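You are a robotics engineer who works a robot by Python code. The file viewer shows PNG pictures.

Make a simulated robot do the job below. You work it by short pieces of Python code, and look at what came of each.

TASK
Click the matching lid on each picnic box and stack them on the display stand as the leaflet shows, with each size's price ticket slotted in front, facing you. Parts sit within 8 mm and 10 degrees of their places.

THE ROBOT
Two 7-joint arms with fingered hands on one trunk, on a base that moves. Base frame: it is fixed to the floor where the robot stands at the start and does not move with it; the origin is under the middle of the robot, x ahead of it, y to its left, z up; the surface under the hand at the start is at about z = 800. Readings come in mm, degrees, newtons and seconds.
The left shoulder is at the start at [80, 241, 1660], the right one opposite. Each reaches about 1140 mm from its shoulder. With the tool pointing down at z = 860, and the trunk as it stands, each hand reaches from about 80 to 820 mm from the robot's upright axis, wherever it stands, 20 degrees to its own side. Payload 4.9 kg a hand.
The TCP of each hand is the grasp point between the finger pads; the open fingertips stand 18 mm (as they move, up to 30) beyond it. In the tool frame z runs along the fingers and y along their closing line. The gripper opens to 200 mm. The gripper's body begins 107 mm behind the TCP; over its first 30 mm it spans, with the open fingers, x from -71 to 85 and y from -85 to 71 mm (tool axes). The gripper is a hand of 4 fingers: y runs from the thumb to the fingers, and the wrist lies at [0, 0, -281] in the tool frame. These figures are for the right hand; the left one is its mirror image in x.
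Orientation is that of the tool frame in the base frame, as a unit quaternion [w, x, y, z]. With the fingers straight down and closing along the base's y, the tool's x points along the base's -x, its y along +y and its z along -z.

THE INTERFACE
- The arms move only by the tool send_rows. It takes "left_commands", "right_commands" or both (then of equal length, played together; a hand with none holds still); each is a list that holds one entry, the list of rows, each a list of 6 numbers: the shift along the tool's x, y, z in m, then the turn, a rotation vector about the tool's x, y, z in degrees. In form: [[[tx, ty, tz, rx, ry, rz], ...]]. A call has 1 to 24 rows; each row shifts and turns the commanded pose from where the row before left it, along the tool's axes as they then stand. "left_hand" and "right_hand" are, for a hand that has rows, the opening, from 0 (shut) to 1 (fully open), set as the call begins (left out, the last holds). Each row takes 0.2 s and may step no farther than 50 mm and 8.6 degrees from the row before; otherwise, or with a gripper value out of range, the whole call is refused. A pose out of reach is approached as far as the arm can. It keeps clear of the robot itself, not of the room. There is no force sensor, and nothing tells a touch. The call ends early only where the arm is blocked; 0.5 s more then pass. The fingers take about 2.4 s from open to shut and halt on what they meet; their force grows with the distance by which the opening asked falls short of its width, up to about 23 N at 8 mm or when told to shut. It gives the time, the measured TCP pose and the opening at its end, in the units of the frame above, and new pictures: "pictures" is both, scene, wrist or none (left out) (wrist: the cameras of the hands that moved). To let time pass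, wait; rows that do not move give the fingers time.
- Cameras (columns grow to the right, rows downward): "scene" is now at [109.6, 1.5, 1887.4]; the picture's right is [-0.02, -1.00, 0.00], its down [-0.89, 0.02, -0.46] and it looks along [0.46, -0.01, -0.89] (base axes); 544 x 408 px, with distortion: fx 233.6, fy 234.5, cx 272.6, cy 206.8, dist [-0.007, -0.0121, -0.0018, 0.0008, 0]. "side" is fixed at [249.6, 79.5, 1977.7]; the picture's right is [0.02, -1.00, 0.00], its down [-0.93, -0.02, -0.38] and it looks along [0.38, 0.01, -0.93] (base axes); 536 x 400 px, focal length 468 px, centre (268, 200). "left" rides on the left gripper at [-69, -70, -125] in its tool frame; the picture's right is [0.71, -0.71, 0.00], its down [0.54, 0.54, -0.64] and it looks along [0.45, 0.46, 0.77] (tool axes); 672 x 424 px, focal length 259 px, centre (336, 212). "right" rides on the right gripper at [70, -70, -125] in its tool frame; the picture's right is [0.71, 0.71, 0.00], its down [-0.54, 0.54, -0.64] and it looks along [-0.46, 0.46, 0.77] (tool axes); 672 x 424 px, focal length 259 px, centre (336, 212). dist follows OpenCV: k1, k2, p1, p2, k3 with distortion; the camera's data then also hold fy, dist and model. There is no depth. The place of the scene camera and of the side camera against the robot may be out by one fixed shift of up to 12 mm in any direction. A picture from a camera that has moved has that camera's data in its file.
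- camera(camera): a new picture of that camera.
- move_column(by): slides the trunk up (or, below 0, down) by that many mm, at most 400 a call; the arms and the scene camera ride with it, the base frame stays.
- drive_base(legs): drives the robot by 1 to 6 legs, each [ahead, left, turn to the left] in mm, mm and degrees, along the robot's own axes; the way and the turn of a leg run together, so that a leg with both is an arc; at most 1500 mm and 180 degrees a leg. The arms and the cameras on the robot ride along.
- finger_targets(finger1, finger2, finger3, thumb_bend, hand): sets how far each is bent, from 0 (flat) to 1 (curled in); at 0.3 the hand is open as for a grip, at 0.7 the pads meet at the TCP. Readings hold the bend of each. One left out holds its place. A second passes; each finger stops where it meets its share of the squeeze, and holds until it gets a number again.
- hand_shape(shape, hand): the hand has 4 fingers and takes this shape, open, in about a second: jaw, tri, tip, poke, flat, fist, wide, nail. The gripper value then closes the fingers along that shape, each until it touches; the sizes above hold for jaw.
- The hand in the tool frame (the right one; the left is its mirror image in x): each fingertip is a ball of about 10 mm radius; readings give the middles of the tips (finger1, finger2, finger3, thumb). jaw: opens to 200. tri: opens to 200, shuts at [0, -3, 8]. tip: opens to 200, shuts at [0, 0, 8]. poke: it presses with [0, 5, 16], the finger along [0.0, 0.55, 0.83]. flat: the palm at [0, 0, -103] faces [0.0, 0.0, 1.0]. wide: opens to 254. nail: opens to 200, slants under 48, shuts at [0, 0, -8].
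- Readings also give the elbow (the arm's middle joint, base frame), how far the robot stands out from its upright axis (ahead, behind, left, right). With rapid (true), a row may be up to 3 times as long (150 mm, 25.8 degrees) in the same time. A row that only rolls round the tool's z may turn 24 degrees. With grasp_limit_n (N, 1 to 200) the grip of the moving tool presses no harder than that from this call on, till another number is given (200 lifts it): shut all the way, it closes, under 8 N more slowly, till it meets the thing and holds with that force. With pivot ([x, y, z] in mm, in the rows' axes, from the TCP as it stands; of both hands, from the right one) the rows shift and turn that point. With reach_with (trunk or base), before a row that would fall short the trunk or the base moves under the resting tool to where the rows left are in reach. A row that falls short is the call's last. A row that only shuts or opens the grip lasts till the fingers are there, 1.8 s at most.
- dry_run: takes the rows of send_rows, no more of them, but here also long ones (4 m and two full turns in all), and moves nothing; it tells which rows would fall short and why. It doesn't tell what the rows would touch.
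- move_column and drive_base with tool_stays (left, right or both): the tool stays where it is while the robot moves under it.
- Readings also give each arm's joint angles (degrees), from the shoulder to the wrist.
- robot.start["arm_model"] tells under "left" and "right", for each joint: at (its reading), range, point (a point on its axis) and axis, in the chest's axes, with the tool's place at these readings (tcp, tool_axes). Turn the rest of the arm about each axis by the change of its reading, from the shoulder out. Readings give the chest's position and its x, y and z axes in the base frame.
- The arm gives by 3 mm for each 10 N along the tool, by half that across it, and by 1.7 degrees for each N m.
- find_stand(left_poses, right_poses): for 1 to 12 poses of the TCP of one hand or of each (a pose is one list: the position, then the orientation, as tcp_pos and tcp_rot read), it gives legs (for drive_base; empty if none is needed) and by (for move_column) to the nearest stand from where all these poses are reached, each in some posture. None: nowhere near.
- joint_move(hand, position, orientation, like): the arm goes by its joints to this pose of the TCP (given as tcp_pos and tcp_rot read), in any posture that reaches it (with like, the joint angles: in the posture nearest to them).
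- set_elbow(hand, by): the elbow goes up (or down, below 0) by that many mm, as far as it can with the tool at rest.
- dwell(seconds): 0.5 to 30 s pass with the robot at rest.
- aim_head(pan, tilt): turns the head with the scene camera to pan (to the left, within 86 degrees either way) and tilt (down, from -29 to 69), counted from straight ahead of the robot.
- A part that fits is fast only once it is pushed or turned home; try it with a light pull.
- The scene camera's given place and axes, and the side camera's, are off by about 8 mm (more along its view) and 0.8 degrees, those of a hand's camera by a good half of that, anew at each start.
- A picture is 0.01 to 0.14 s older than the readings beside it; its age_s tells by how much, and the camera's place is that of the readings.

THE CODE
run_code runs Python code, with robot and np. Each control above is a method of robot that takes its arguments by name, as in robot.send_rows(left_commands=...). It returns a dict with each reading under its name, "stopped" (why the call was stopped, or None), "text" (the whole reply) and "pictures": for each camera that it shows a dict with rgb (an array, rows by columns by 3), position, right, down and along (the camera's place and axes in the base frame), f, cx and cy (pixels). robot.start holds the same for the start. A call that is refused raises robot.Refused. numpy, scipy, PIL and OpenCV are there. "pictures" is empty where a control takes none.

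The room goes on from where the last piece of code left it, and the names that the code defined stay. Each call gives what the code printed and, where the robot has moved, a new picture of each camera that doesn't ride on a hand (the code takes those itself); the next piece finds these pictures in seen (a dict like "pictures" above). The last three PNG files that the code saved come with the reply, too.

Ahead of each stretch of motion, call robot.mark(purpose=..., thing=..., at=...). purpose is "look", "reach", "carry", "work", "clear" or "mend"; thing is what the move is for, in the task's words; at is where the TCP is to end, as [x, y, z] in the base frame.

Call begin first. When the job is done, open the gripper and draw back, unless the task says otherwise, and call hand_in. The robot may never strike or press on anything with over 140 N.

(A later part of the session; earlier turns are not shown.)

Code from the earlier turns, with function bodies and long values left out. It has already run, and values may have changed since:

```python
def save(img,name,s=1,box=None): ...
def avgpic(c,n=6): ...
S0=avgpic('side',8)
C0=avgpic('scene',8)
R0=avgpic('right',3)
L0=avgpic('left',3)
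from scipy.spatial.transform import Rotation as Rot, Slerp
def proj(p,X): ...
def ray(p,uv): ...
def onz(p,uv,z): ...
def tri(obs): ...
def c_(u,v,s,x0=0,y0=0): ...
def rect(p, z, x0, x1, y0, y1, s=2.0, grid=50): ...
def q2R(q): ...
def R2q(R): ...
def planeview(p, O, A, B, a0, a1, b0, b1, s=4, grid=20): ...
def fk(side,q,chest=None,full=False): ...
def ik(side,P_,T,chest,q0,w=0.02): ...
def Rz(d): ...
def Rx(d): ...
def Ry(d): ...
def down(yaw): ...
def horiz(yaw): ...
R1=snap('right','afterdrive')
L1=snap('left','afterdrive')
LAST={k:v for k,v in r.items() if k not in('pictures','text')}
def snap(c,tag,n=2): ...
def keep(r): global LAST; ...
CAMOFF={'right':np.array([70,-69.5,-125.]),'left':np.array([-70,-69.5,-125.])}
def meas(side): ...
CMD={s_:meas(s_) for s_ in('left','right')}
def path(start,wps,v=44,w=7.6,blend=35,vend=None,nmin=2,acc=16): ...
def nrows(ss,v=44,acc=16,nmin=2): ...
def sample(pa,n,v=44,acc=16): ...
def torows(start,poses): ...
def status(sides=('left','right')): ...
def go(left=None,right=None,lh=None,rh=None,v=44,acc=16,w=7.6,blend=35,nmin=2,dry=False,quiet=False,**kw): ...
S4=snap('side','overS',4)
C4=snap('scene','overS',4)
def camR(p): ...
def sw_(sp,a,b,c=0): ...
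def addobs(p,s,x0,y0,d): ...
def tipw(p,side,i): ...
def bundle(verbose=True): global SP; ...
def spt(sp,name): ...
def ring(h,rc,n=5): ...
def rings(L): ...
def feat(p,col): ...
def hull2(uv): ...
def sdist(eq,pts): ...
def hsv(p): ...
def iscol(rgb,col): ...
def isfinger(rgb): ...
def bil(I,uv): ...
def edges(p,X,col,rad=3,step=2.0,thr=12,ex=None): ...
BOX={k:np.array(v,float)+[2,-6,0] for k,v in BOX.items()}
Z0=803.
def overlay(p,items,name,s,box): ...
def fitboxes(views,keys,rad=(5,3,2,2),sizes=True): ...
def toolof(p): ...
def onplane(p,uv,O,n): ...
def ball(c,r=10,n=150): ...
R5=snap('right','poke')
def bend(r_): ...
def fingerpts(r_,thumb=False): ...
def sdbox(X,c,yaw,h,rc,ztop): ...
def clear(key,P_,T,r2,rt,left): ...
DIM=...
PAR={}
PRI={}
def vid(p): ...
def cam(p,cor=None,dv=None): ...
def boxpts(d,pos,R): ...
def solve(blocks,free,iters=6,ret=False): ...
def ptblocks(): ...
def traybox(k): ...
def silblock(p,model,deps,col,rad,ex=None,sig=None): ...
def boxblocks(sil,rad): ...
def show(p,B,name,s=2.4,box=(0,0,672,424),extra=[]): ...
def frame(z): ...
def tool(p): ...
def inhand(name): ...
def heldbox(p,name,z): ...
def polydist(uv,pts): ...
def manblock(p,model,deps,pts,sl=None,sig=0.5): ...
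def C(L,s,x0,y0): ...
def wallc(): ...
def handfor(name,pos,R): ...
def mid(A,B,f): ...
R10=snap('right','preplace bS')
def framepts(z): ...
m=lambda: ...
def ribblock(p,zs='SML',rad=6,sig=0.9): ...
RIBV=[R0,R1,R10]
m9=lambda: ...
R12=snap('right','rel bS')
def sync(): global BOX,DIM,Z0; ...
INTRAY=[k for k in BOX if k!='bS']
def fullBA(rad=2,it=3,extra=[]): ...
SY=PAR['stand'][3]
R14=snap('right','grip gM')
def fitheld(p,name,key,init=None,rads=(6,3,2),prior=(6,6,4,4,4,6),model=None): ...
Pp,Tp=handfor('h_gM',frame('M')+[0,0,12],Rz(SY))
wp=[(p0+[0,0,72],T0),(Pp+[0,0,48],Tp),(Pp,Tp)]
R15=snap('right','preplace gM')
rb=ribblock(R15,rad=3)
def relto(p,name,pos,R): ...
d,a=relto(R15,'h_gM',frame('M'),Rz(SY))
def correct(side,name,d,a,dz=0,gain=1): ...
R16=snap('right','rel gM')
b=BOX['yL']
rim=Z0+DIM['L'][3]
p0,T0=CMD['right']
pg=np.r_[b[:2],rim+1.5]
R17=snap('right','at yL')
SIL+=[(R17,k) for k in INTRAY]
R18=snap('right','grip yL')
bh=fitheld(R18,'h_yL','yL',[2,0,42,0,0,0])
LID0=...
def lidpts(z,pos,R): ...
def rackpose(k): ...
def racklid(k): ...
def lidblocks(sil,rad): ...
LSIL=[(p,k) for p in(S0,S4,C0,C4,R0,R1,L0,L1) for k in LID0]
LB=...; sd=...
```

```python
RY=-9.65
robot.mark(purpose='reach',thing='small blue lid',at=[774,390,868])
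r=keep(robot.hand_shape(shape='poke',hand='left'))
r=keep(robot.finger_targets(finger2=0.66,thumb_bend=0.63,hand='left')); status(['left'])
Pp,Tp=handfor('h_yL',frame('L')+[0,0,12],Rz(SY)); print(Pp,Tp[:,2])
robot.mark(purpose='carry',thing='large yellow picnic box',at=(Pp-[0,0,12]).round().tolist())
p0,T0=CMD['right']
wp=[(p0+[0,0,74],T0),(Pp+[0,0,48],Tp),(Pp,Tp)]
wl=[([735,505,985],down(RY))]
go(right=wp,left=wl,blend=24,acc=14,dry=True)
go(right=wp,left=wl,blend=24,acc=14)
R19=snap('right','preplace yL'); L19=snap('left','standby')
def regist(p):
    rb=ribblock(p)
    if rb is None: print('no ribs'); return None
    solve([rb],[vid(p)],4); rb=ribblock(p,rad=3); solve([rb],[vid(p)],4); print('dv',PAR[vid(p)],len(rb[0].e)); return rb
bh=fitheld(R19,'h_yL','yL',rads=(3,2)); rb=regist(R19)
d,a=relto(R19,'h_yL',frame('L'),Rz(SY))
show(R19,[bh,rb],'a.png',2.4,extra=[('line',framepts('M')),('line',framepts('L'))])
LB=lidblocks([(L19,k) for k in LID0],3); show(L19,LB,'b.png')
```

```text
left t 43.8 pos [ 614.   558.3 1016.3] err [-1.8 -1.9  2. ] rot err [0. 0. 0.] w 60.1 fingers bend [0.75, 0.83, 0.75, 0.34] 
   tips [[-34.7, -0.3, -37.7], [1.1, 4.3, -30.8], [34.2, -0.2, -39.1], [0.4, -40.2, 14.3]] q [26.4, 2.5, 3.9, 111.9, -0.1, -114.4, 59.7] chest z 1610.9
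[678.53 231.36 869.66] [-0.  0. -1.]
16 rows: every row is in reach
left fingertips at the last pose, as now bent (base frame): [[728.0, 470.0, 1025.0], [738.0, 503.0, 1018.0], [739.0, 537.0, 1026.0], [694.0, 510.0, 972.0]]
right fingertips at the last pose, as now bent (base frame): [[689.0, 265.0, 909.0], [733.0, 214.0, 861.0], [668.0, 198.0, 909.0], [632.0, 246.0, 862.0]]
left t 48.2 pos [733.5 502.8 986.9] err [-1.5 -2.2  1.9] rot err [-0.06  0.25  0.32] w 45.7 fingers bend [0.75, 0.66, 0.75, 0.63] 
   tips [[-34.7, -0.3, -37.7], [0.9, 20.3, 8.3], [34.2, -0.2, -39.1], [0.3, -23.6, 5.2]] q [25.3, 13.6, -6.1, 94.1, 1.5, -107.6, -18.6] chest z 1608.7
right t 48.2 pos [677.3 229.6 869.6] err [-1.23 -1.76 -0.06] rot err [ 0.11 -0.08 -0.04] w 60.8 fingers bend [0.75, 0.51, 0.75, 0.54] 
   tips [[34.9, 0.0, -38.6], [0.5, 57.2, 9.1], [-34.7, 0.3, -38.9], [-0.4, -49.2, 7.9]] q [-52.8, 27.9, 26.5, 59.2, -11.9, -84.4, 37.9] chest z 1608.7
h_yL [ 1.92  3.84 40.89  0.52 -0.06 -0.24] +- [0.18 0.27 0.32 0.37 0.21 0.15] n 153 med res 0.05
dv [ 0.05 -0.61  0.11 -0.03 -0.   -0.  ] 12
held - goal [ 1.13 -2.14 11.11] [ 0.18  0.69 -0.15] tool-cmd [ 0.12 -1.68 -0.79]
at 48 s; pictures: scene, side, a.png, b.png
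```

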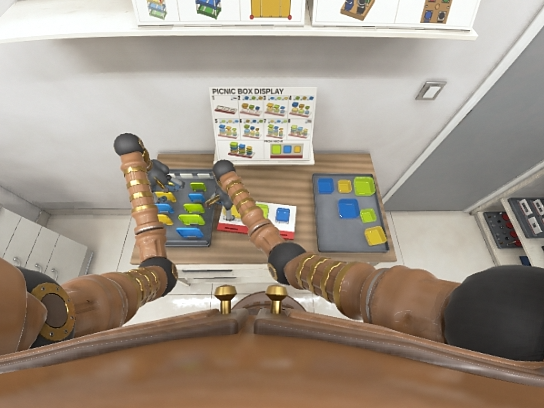

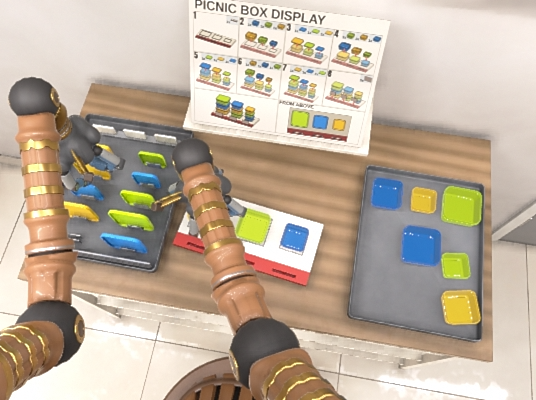

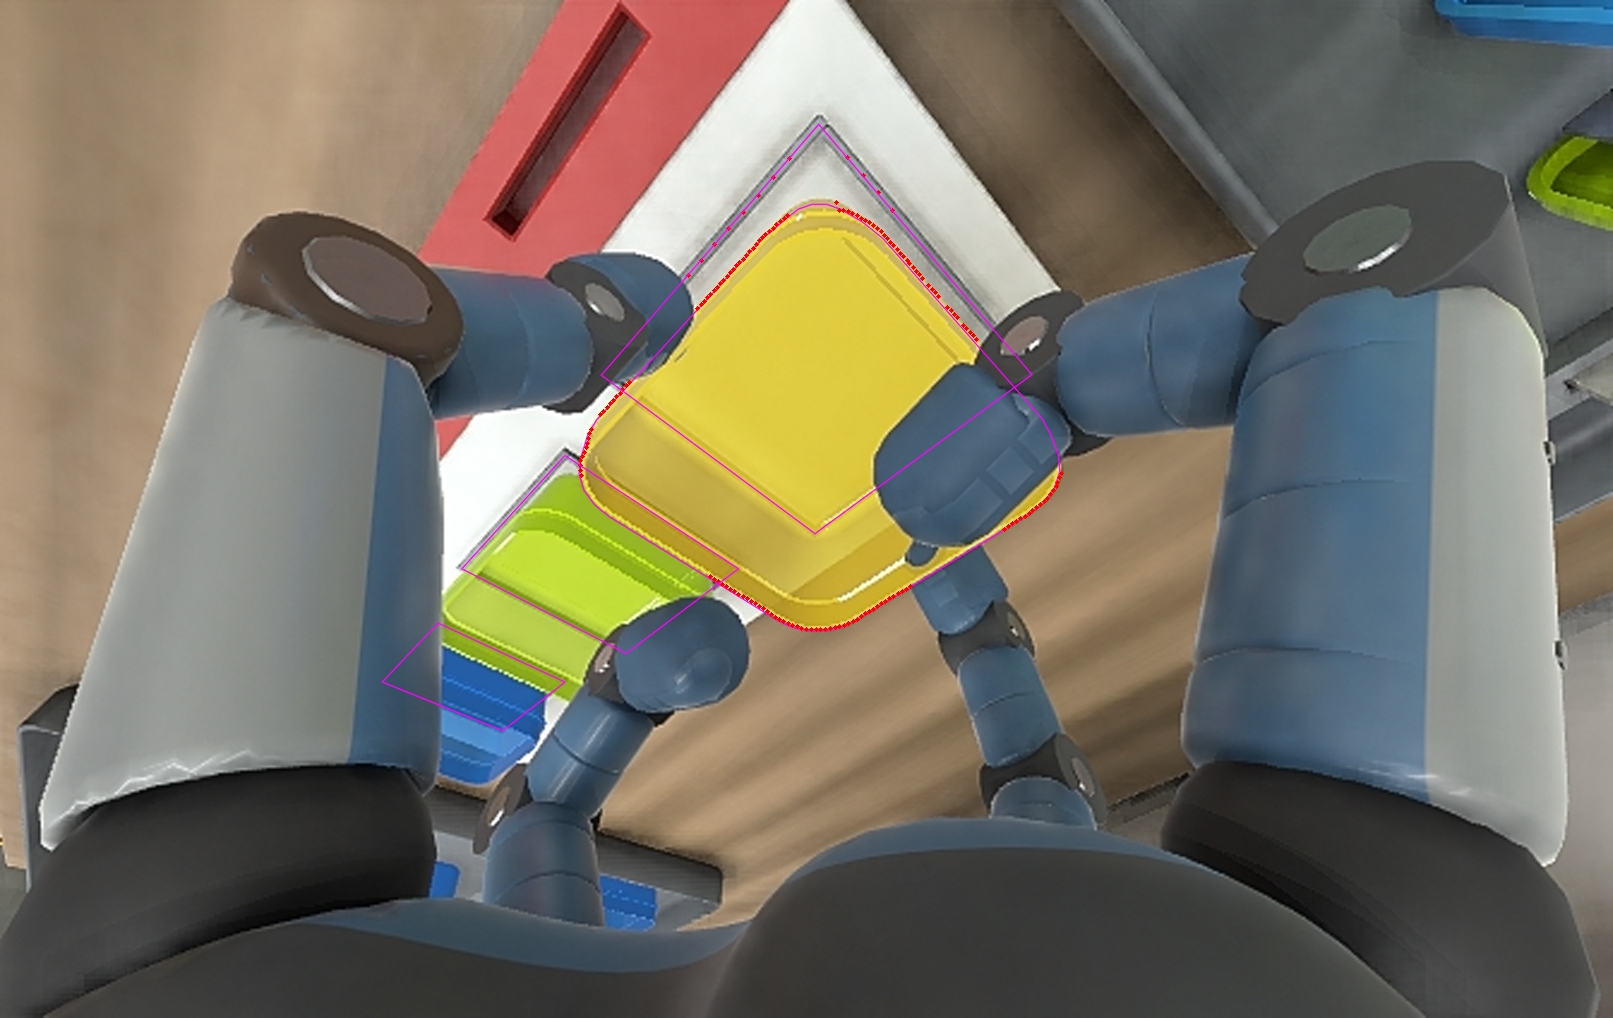

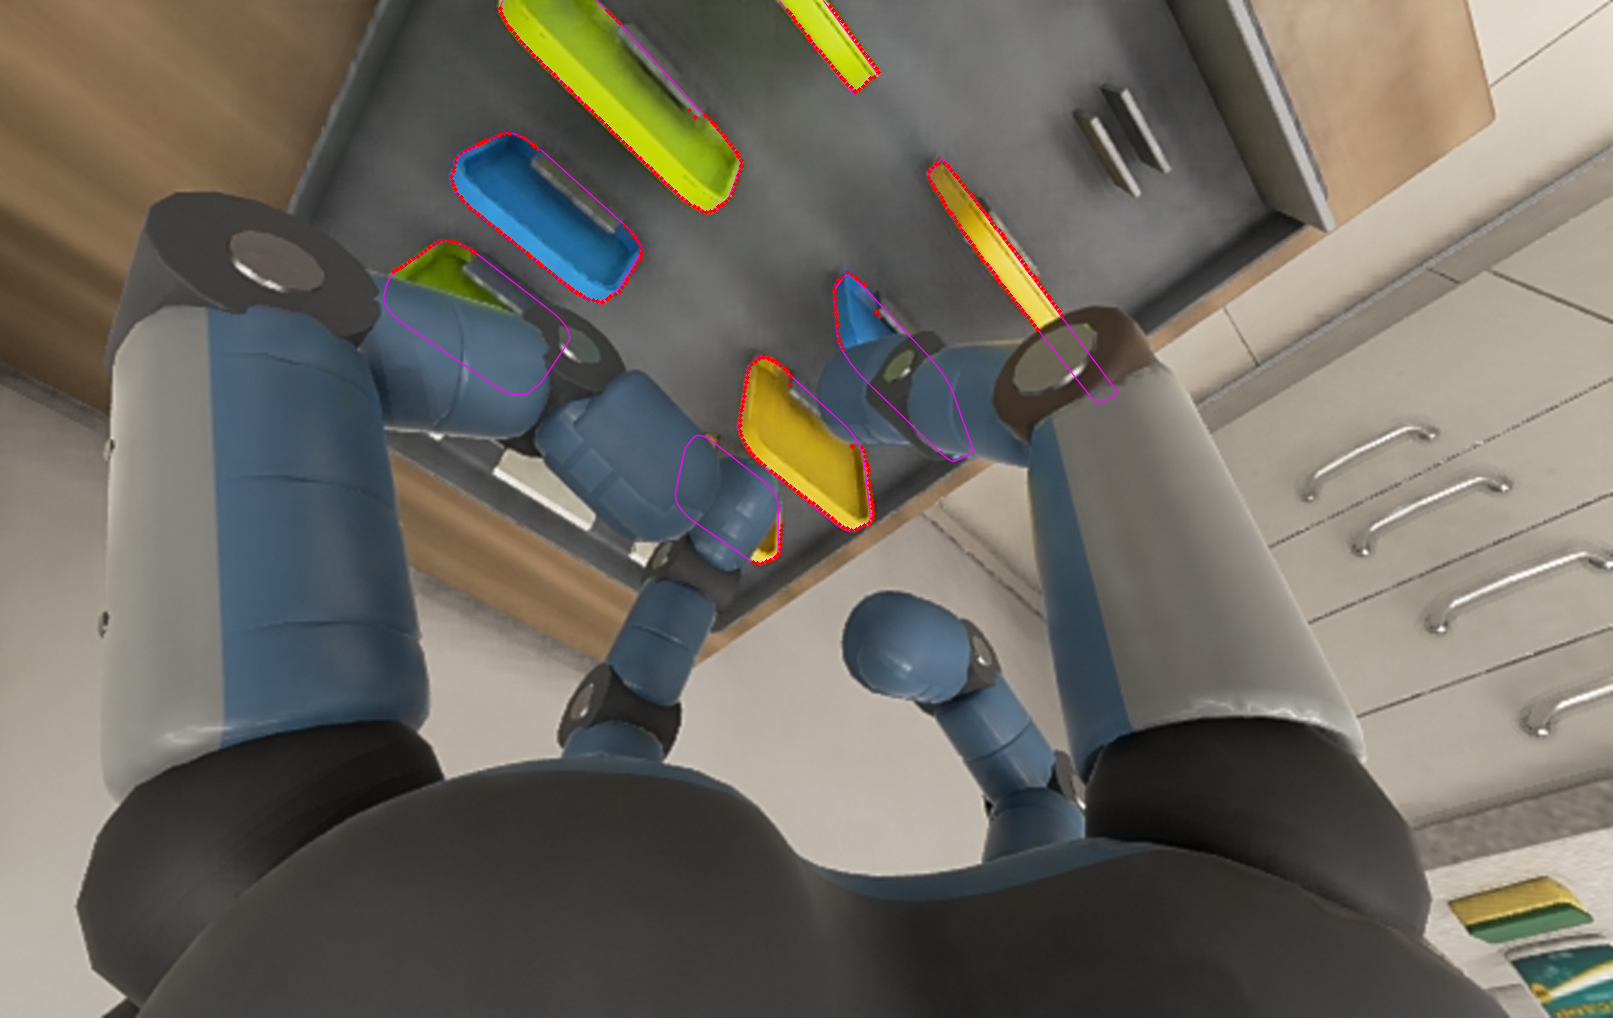

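```python
CMD['left']=(CMD['left'][0]+[-1.6,-2,1.9],CMD['left'][1])
RIBV.append(R19)
go(right=[correct('right','h_yL',d,a,-0.3,0.7)],acc=5)
CMD['right']=(CMD['right'][0]+[-0.2,-1.0,0.4],CMD['right'][1])
robot.mark(purpose='clear',thing='large yellow picnic box',at=(CMD['right'][0]+[0,0,45]).round().tolist())
r=keep(robot.finger_targets(finger2=bend(61),thumb_bend=bend(61),hand='right')); status(['right'])
R20=snap('right','rel yL'); INTRAY.remove('yL')
# left camera with the turned view
LSIL+=[(L19,k) for k in LID0]
addobs(L19,2.4,0,0,dict(tFL=(1494,118),tBL=(693,664),c1=(1137,194),c2=(1094,117),c3=(1166,171),c4=(1122,90),wL=(1331,229)))
for rad in(2.5,2):
    LB=lidblocks(LSIL,rad); sd=solve(LB+ptblocks(),['lid_'+k for k in LID0]+['ldim_S','ldim_M','ldim_L','lth','z1','cor_left',vid(L0),vid(L1),vid(L19)]+[k for k in PAR if k[:4] in('pt_c','pt_w')]+['pt_tFL','pt_tBL'],4)
for k in sd: print(k,PAR[k],'+-',sd[k])
def seg(a,b,r_,n=5): return np.c_[np.linspace(a,b,n),np.full(n,r_)]
def handspheres(side,r2,rt,tuck=True):
    S=[]
    for sg,r_ in((1,r2),(-1,rt)):
        F=fingerpts(r_); S.append(np.c_[np.zeros(len(F)),sg*F[:,0],F[:,1],np.r_[np.full(8,10.5),np.full(16,12)]])
    for sg in(1,-1):
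        J=[[35*sg,0,-39],[58*sg,0,-26],[93*sg,0,-55],[57*sg,0,-115]]
        for a_,b_ in zip(J[:-1],J[1:]): S.append(seg(a_,b_,12))
    for t in np.radians(np.arange(0,360,45)): S.append([[48*np.cos(t),48*np.sin(t),-130,27]])
    S.append(seg([0,0,-150],[0,0,-290],50,6)); c=CAMOFF[side]
    S.append(seg(c+[0,0,-8],c*[0.5,0.5,1]+[0,0,-55],18,4))
    return np.vstack(S)
def xf(S,P_,T): return np.c_[S[:,:3]@T.T+P_,S[:,3]]
STACK={'S':[],'M':[],'L':[]}; TOP={z:frame(z)[2]+DIM[z][3] for z in'SML'}
INRACK=list(LID0)
def obox(X,c,R,half):
    q=np.abs((X-c)@R)-half; return np.linalg.norm(np.maximum(q,0),axis=1)+np.minimum(q.max(1),0)
TICK=[1,2,3]
def worldclear(S,skip=()):
    X=S[:,:3];out={}
    for k in INRACK:
        if 'lid_'+k in skip: continue
        c,R=rackpose(k); h=PAR['ldim_'+k[1]][0]+1; out['lid_'+k]=(obox(X,c,R,np.array([h,h,4.5]))-S[:,3]).min()
    for z in'SML':
        if z not in skip: out['stack'+z]=(sdbox(X,frame(z),SY,PAR['ldim_'+z][0]+1,PAR['ldim_'+z][1],TOP[z])-S[:,3]).min()
    for k in INTRAY:
        if 'box_'+k not in skip: out['box_'+k]=(sdbox(X,BOX[k],BOX[k][2],DIM[k[1]][0]+1,DIM[k[1]][2],Z0+DIM[k[1]][3])-S[:,3]).min()
    for i in TICK:
        if 'k%d'%i in skip: continue
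        c=(PAR['pt_k%dL'%i]+PAR['pt_k%dR'%i])/2; out['k%d'%i]=(obox(X,c-[0,0,20],Rz(RY),np.array([3,31,21]))-S[:,3]).min()
    c=(PAR['pt_wL']+PAR['pt_wR'])/2; out['plate']=(obox(X,c-[0,0,25],Rz(RY),np.array([3,152,27]))-S[:,3]).min()
    out['leaflet']=(obox(X,LEAF[0],LEAF[1],LEAF[2])-S[:,3]).min()
    out['table']=(X[:,2]-S[:,3]).min()-803
    k=min(out,key=out.get); return round(float(out[k]),1),k
lf=[tri([(cam(S4),c_(*a_,3)),(cam(C0),c_(*b_,6,130,70))])[0] for a_,b_ in(((549,383),(474,510)),((1105,464),(1033,579)),((1172,63),(1070,148)))]
print('leaflet',lf)
lf2=tri([(cam(R1),c_(266,975,6,300,170)),(cam(S4),c_(549,383,3))]); print(lf2)
```

```text
right t 49.2 pos [676.9 233.6 858.5] err [-0.16  0.02  0.28] rot err [ 0.1   0.01 -0.15] w 60.8 fingers bend [0.75, 0.51, 0.75, 0.54] 
   tips [[34.9, 0.0, -38.6], [0.5, 57.2, 9.1], [-34.7, 0.3, -38.9], [-0.4, -49.2, 7.9]] q [-52.7, 28.2, 26.2, 57.0, -12.3, -82.2, 38.6] chest z 1608.7
right t 50.1 pos [676.5 233.5 858.2] err [-0.36  0.92 -0.42] rot err [ 0.1   0.01 -0.15] w 70.9 fingers bend [0.75, 0.49, 0.75, 0.49] 
   tips [[34.9, 0.0, -38.6], [0.0, 62.5, 7.6], [-34.7, 0.3, -38.9], [0.1, -62.6, 8.5]] q [-52.7, 28.1, 26.2, 57.0, -12.2, -82.2, 38.6] chest z 1608.7
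lid_yS [860.05 544.75  -9.98  -0.63] +- [0.86 0.55 0.68 0.87]
lid_gS [835.27 397.12  -9.94  -0.86] +- [0.47 0.34 0.49 0.53]
lid_yM [799.53 555.31  -9.73  -0.3 ] +- [0.33 0.4  0.25 0.23]
lid_bS [774.07 407.57  -9.63  -0.4 ] +- [0.33 0.3  0.31 0.31]
lid_bM [738.46 565.43  -9.71  -0.02] +- [0.27 0.38 0.18 0.19]
lid_gM [713.35 418.12  -9.62  -0.31] +- [0.25 0.33 0.18 0.17]
lid_yL [676.62 575.46  -9.52   0.47] +- [0.19 0.41 0.12 0.1 ]
lid_gL [652.86 428.5   -9.78  -0.34] +- [0.24 0.34 0.16 0.18]
lid_bL [591.24 438.94  -9.6   -0.02] +- [0.2  0.35 0.2  0.15]
ldim_S [33.32 13.18] +- [0.21 0.71]
ldim_M [41.08 16.23] +- [0.2  0.71]
ldim_L [48.67 18.23] +- [0.26 0.92]
lth [8.5  1.35] +- [0.1  0.19]
z1 [805.38] +- [0.35]
cor_left [ 3.45  1.41 -2.28 -0.26 -0.12  0.07] +- [0.59 0.61 0.56 0.09 0.09 0.09]
dv_1 [-0.13  0.42  0.5   0.06  0.02 -0.01] +- [0.47 0.48 0.6  0.07 0.07 0.06]
dv_5 [-0.16 -0.66 -0.5  -0.05 -0.    0.03] +- [0.45 0.45 0.5  0.07 0.07 0.06]
dv_35 [ 0.17 -0.11  0.11  0.   -0.01 -0.03] +- [0.46 0.46 0.52 0.07 0.07 0.06]
pt_c1 [625.97 603.92 826.41] +- [0.26 0.72 1.26]
pt_c2 [619.37 564.73 828.69] +- [0.25 0.56 1.21]
pt_c3 [613.3  606.54 825.91] +- [0.27 0.71 1.25]
pt_c4 [606.9  567.34 827.62] +- [0.26 0.57 1.19]
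pt_wL [590.87 664.56 851.98] +- [0.36 1.07 1.31]
pt_wR [540.26 370.54 851.75] +- [0.33 0.83 0.58]
pt_tFL [515.17 716.65 801.4 ] +- [0.36 0.61 0.29]
pt_tBL [1111.94  619.78  801.41] +- [0.86 0.78 0.29]
leaflet [array([865.85, 297.48, 955.08]), array([ 783.  , -162.09,  973.94]), array([ 942.9 , -164.2 , 1244.21])]
(array([852.45, 290.54, 979.84]), [array([ 0.9, -0.3]), array([ 0.4, -0.4])])
at 50 s; pictures: scene, side
```

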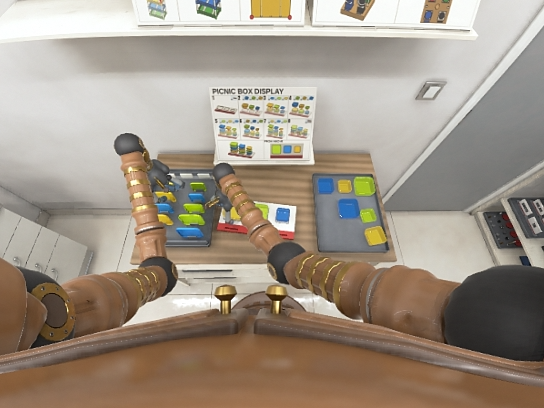

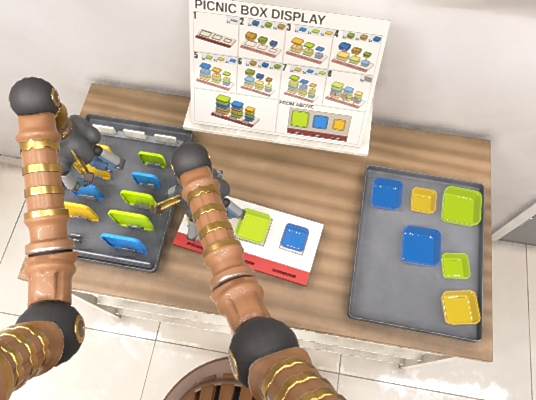

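```python
top=tri([(cam(R1),c_(266,975,6,300,170)),(cam(R0),c_(184,1060,7,295,180)),(cam(S4),c_(549,383,3)),(cam(C4),c_(440,207,6,140,130))]); print('left top',top)
bot=tri([(cam(R1),c_(263,930,6,300,170)),(cam(R0),c_(188,1012,7,295,180))]); print('left bottom',bot)
rt_=tri([(cam(S4),c_(1105,464,3)),(cam(C4),c_(1046,205,6,140,130)),(cam(C0),c_(1033,579,6,130,70)),(cam(R5),c_(551,652,2))]); print('right top',rt_)
print('board top right',tri([(cam(S4),c_(1172,63,3)),(cam(C0),c_(1070,148,6,130,70)),(cam(C4),(317,87.5))]))
print('board top left',tri([(cam(C0),c_(483,80,6,130,70)),(cam(C4),(209,87))]))
save(R1['rgb'],'a.png',6,(140,210,400,400)); save(R5['rgb'],'b.png',8,(200,290,360,400)); save(R10['rgb'],'c.png',4,(400,130,672,424))
```

```text
left top (array([852.46, 290.94, 979.78]), [array([ 1.1, -0.3]), array([ 1.2, -1. ]), array([ 0.2, -0.4]), array([ 0.3, -0.6])])
left bottom (array([849.82, 286.47, 972.02]), [array([-0. , -0.2]), array([-0. ,  0.1])])
right top (array([ 779.95, -160.88,  977.3 ]), [array([-0.1,  0.4]), array([ 0. , -0.3]), array([-0.2,  0.1]), array([-0.7,  0.1])])
board top right (array([ 941.29, -164.15, 1245.24]), [array([-0.5,  0.6]), array([ 0.4, -0.1]), array([-0.2, -0.2])])
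board top left (array([1012.5 ,  245.02, 1240.83]), [array([-0. , -0.1]), array([0. , 0.1])])
at 50 s; pictures: a.png, b.png, c.png
```

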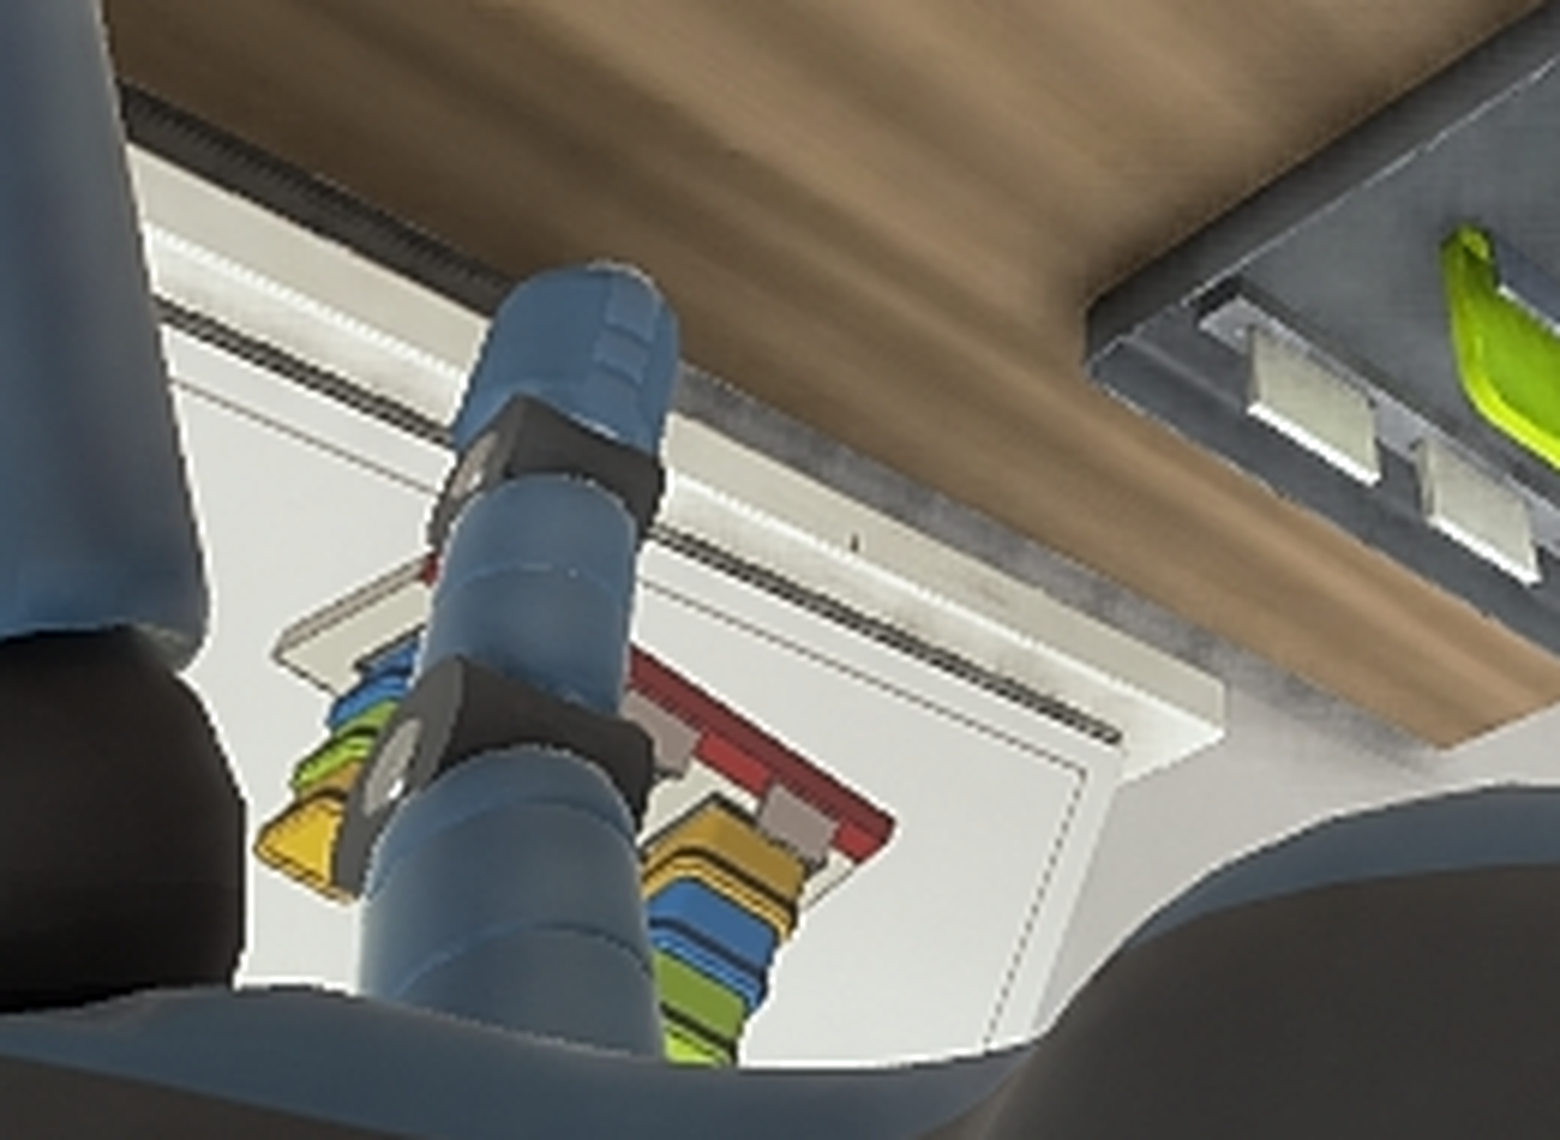

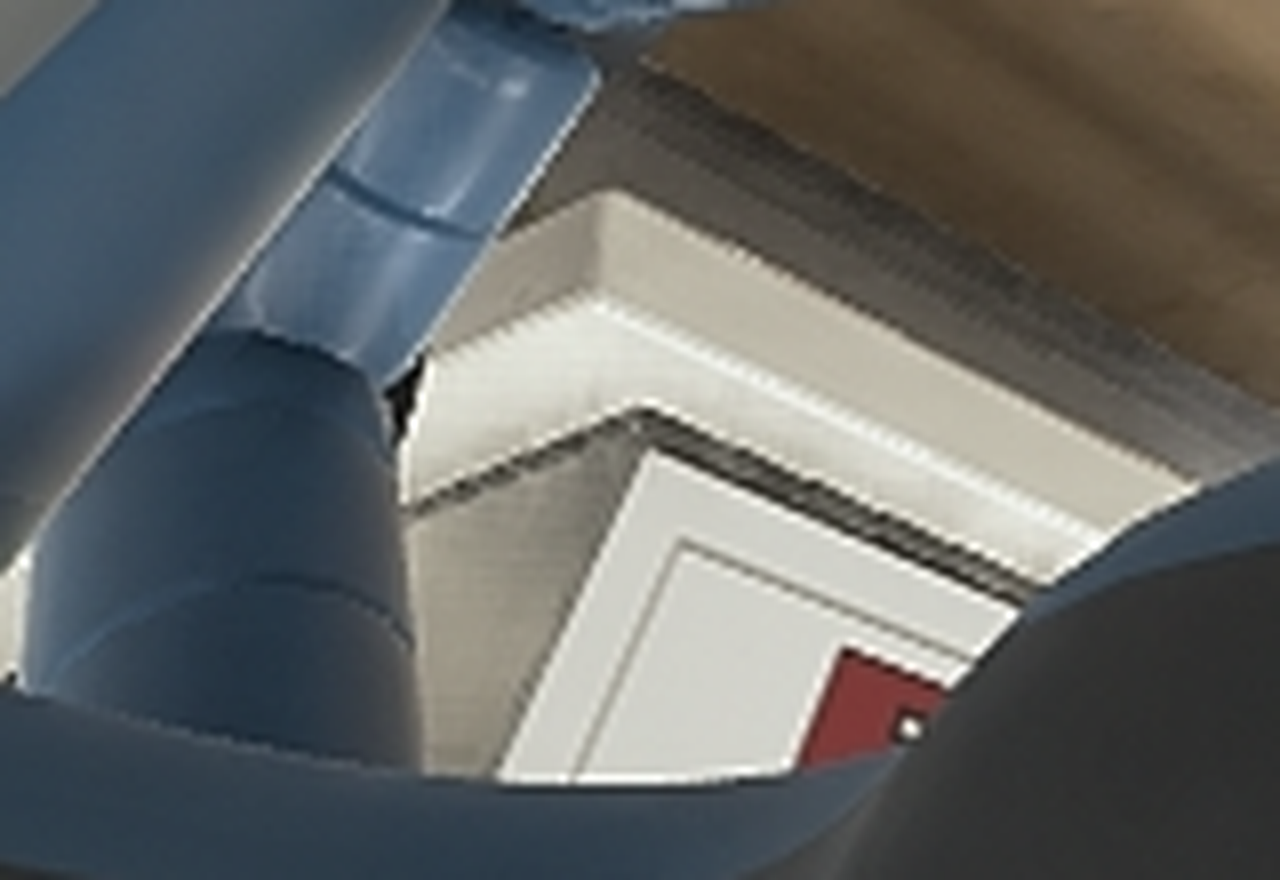

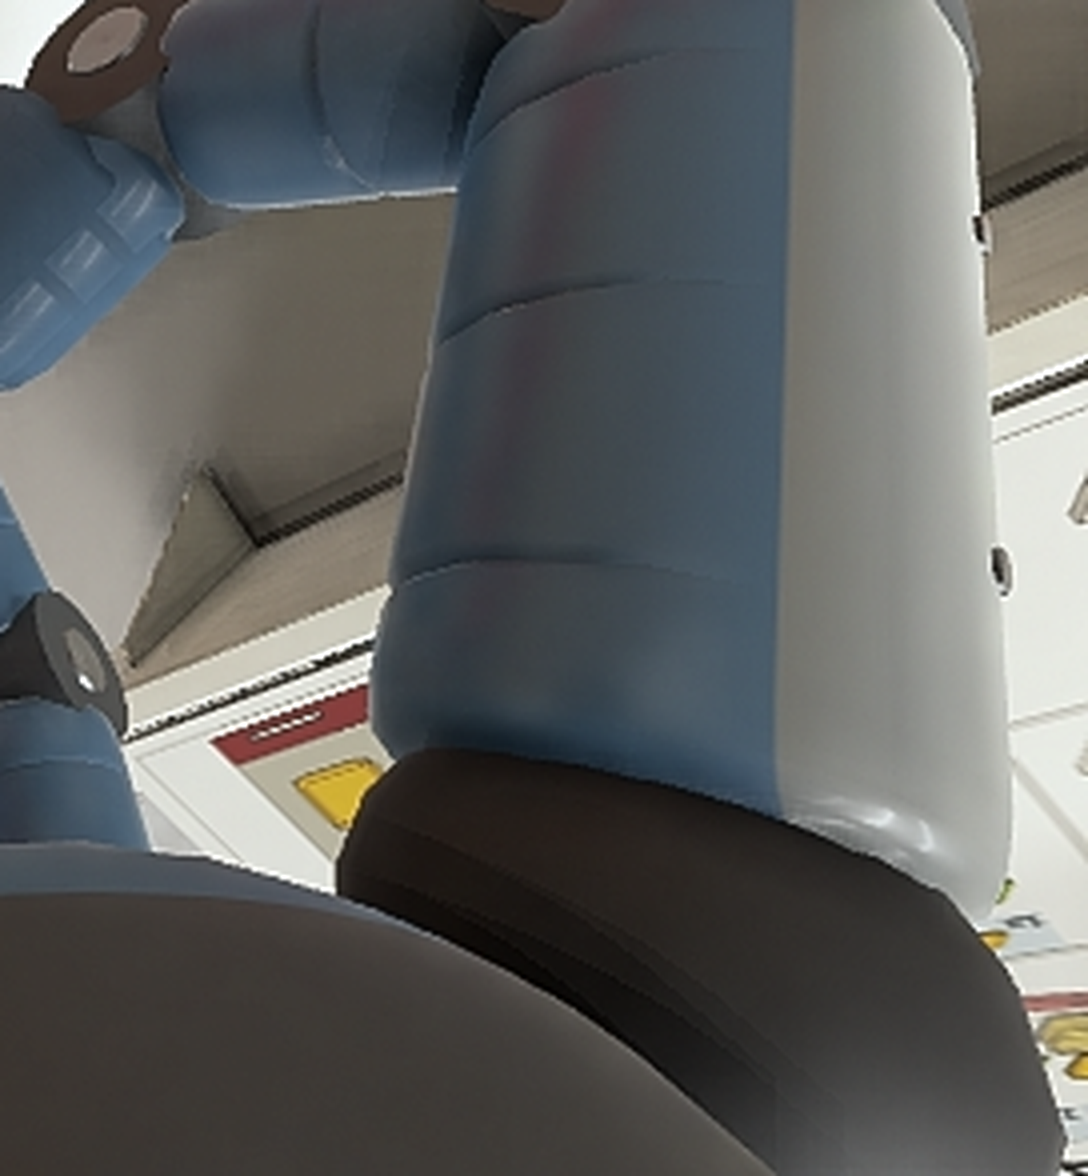

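```python
A_=np.array([852.5,291,970]);B_=np.array([780,-161,970]); LY=np.degrees(np.arctan2(*(A_-B_)[[1,0]]))-90; print(LY)
LEAF=((A_+B_)/2+Rz(LY)@[115,0,0],Rz(LY),np.array([115,229,12]))
BOARD=((A_+B_)/2+Rz(LY)@[110,0,130],Rz(LY)@Ry(28),np.array([22,212,160]))
_wc=worldclear
def worldclear(S,skip=()):
    a=_wc(S,skip); b=(round(float((obox(S[:,:3],*BOARD)-S[:,3]).min()),1),'board'); return min(a,b)
OPEN={'left':[20,24],'right':[62,62]}
def lidspheres(z,t,R):
    h=PAR['ldim_'+z][0]-4; g=np.linspace(-h,h,7); X=np.array([[a,b,0] for a in g for b in g if abs(a)+abs(b)<2*h-1]); return np.c_[X@R.T+t,np.full(len(X),5.5)]
def boxspheres(z,t,R):
    d=DIM[z]; X=rings([(d[0]-4,d[2]-4,d[3]-4),(d[1]-4,max(d[2]-9,2),4)]); return np.c_[X@R.T+t,np.full(len(X),4.5)]
def check(left=None,right=None,held={},skip={},v=44,acc=16,w=7.6,blend=35,opens=None):
    W={s_:x for s_,x in(('left',left),('right',right)) if x is not None}
    PA={s_:path(CMD[s_],x,v,w,blend) for s_,x in W.items()}; n=max(nrows(pa[0],v,acc) for pa in PA.values())
    PS={s_:[CMD[s_]]+(sample(PA[s_],n,v,acc) if s_ in W else [CMD[s_]]*n) for s_ in CMD}
    op=opens or OPEN; res={}; ch=(np.array(LAST['chest position']),np.array(LAST['chest axes']).T)
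    def upd(k,val,i):
        if k not in res or val[0]<res[k][0]: res[k]=(val[0],val[1],round(i,1))
    for i in range(n):
        for f in(0.5,1):
            SS={}
            for s_ in PS:
                P_=PS[s_][i][0]*(1-f)+PS[s_][i+1][0]*f; T=mid(PS[s_][i][1],PS[s_][i+1][1],f)
                SS[s_]=xf(handspheres(s_,*op[s_]),P_,T)
                if s_ in W:
                    upd(s_,worldclear(SS[s_],skip.get(s_,())),i+f)
                    if s_ in held: upd(s_+' load',worldclear(xf(held[s_],P_,T),skip.get(s_,())),i+f)
            a,b=SS['left'],SS['right']; D=np.linalg.norm(a[:,None,:3]-b[None,:,:3],axis=2)-a[:,None,3]-b[None,:,3]
            upd('hands',(round(float(D.min()),1),np.unravel_index(D.argmin(),D.shape)),i+f)
    print(n,'rows',{k:(v_[0],str(v_[1]).replace('np.int64',''),v_[2]) for k,v_ in res.items()})
RL=np.array([[0,1,0],[0,0,1],[1,0,0.]])   # lid axes in the left tool frame
def lgrasp(k,lat=None,depth=15):
    c,R=rackpose(k); R=Rz(RY)@Ry(90); h=PAR['ldim_'+k[1]][0]; lat=-(h-15) if lat is None else lat
    T=R@RL.T; ballc=c+R@[-(h-depth),lat,2.5]; return ballc-7*T[:,2],T
HH=-70
def hopose(z,HP):
    R=Rz(HH); e={'S':14,'M':7,'L':0}[z]
    return np.array(HP,float),R,(np.array(HP)+R@[0,e,8],down(HH+90))
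Pg,Tg=lgrasp('bS'); print(Pg,Tg[:,1])
HP=[635,165,1000]
_,RH,(Pr,Tr)=hopose('S',HP)
STBY=(Pr+Rz(HH)@[70,0,25],Tr)
p0,T0=CMD['right']
wr=[(p0+[0,0,45],T0),STBY]; wl=[(Pg+[-5,25,75],Tg),(Pg+[0,0,36],Tg)]
check(left=wl,right=wr,skip={'right':['L']},blend=20)
go(left=wl,right=wr,blend=20,dry=True);
```

```text
-9.112522908298843
[773.22 389.13 865.36] [ 0.99 -0.17  0.  ]
8 rows {'left': (14.9, 'lid_bS', 8), 'right': (31.7, 'stackM', 0.5), 'hands': (65.0, '((72), (57))', 3)}
8 rows: every row is in reach
left fingertips at the last pose, as now bent (base frame): [[768.0, 357.0, 939.0], [793.0, 387.0, 893.0], [779.0, 424.0, 940.0], [750.0, 394.0, 896.0]]
right fingertips at the last pose, as now bent (base frame): [[660.0, 138.0, 1072.0], [732.0, 127.0, 1025.0], [684.0, 72.0, 1072.0], [613.0, 83.0, 1025.0]]
at 50 s; pictures: scene, side
```

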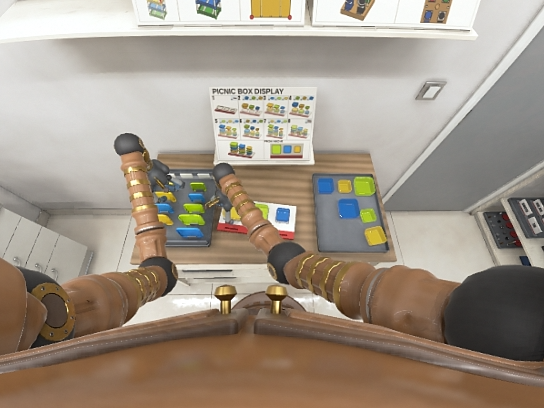

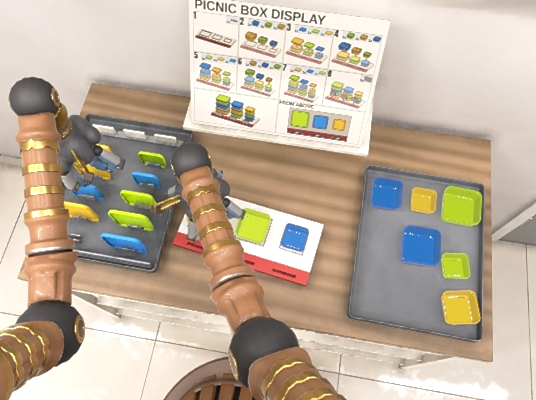

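```python
robot.mark(purpose='reach',thing='small blue lid',at=Pg.round().tolist())
go(left=wl,right=wr,blend=20)
L21=snap('left','pre bS'); R21=snap('right','standby'); S21=snap('side','standby',3)
LB=lidblocks([(L21,k) for k in INRACK],2.5); O,T=tool(L21)
show(L21,LB,'a.png',extra=[('hull',ball(O+T@np.array(t))) for t in LAST['left_fingertips']])
# boxes on the stand: x,y,z,yaw
def stackbox(k): x=PAR['on_'+k]; return boxpts(PAR['dim_'+k[1]],x[:3],Rz(x[3]))
def addon(k,z):
    PAR['on_'+k]=np.r_[frame(k[1])[:2],z,SY]; PRI['on_'+k]=(PAR['on_'+k].copy(),np.array([4,4,.3,3]))
for k in('bS','gM','yL'): addon(k,frame('S')[2])
ONSIL=[(R21,k) for k in('bS','gM','yL')]+[(R15,'bS'),(R16,'bS'),(R16,'gM'),(R19,'bS'),(R19,'gM'),(R20,'yL'),(R20,'gM'),(R12,'bS')]
RIBV+=[R16,R20,R21,R12]
def onblocks(sil,rad): return [b for b in(silblock(p,lambda k=k:stackbox(k),['on_'+k,'dim_'+k[1],'neck'],k[0],rad) for p,k in sil) if b]
for rad in(4,2.5):
    OB=onblocks(ONSIL,rad); RB=[b for b in(ribblock(p,rad=4) for p in RIBV[3:]) if b]
    sd=solve(OB+RB,['on_'+k for k in('bS','gM','yL')]+[vid(p) for p in RIBV[3:]],4)
for k in('bS','gM','yL'): print(k,PAR['on_'+k]-np.r_[frame(k[1]),SY],sd['on_'+k])
show(R21,OB+RB,'b.png')
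save(L21['rgb'],'c.png',6,(220,60,460,290))
```

```text
left t 52.2 pos [772.3 390.7 900.4] err [-0.92  1.57 -0.96] rot err [0.03 0.32 0.24] w 45.7 fingers bend [0.75, 0.66, 0.75, 0.63] 
   tips [[-34.7, -0.3, -37.7], [0.9, 20.3, 8.3], [34.2, -0.2, -39.1], [0.3, -23.6, 5.2]] q [15.7, 16.7, -9.6, 78.0, 2.7, -94.4, -6.0] chest z 1610.8
right t 52.2 pos [ 671.6  104.  1033.6] err [-0.5  -0.01  0.6 ] rot err [0.23 0.12 0.11] w 70.3 fingers bend [0.75, 0.49, 0.75, 0.49] 
   tips [[34.9, 0.0, -38.6], [0.1, 62.1, 8.1], [-34.7, 0.3, -38.9], [0.1, -62.6, 8.5]] q [-44.2, 20.8, 22.3, 92.0, -8.0, -111.0, -9.4] chest z 1610.8
bS [ 0.81 -0.68  0.06  0.49] [0.18 0.2  0.17 0.27]
gM [-1.83  1.43 -0.3   0.03] [0.16 0.15 0.17 0.13]
yL [-1.94  2.11  0.25 -0.39] [0.22 0.21 0.19 0.18]
at 52 s; pictures: scene, side, a.png, b.png, c.png
```

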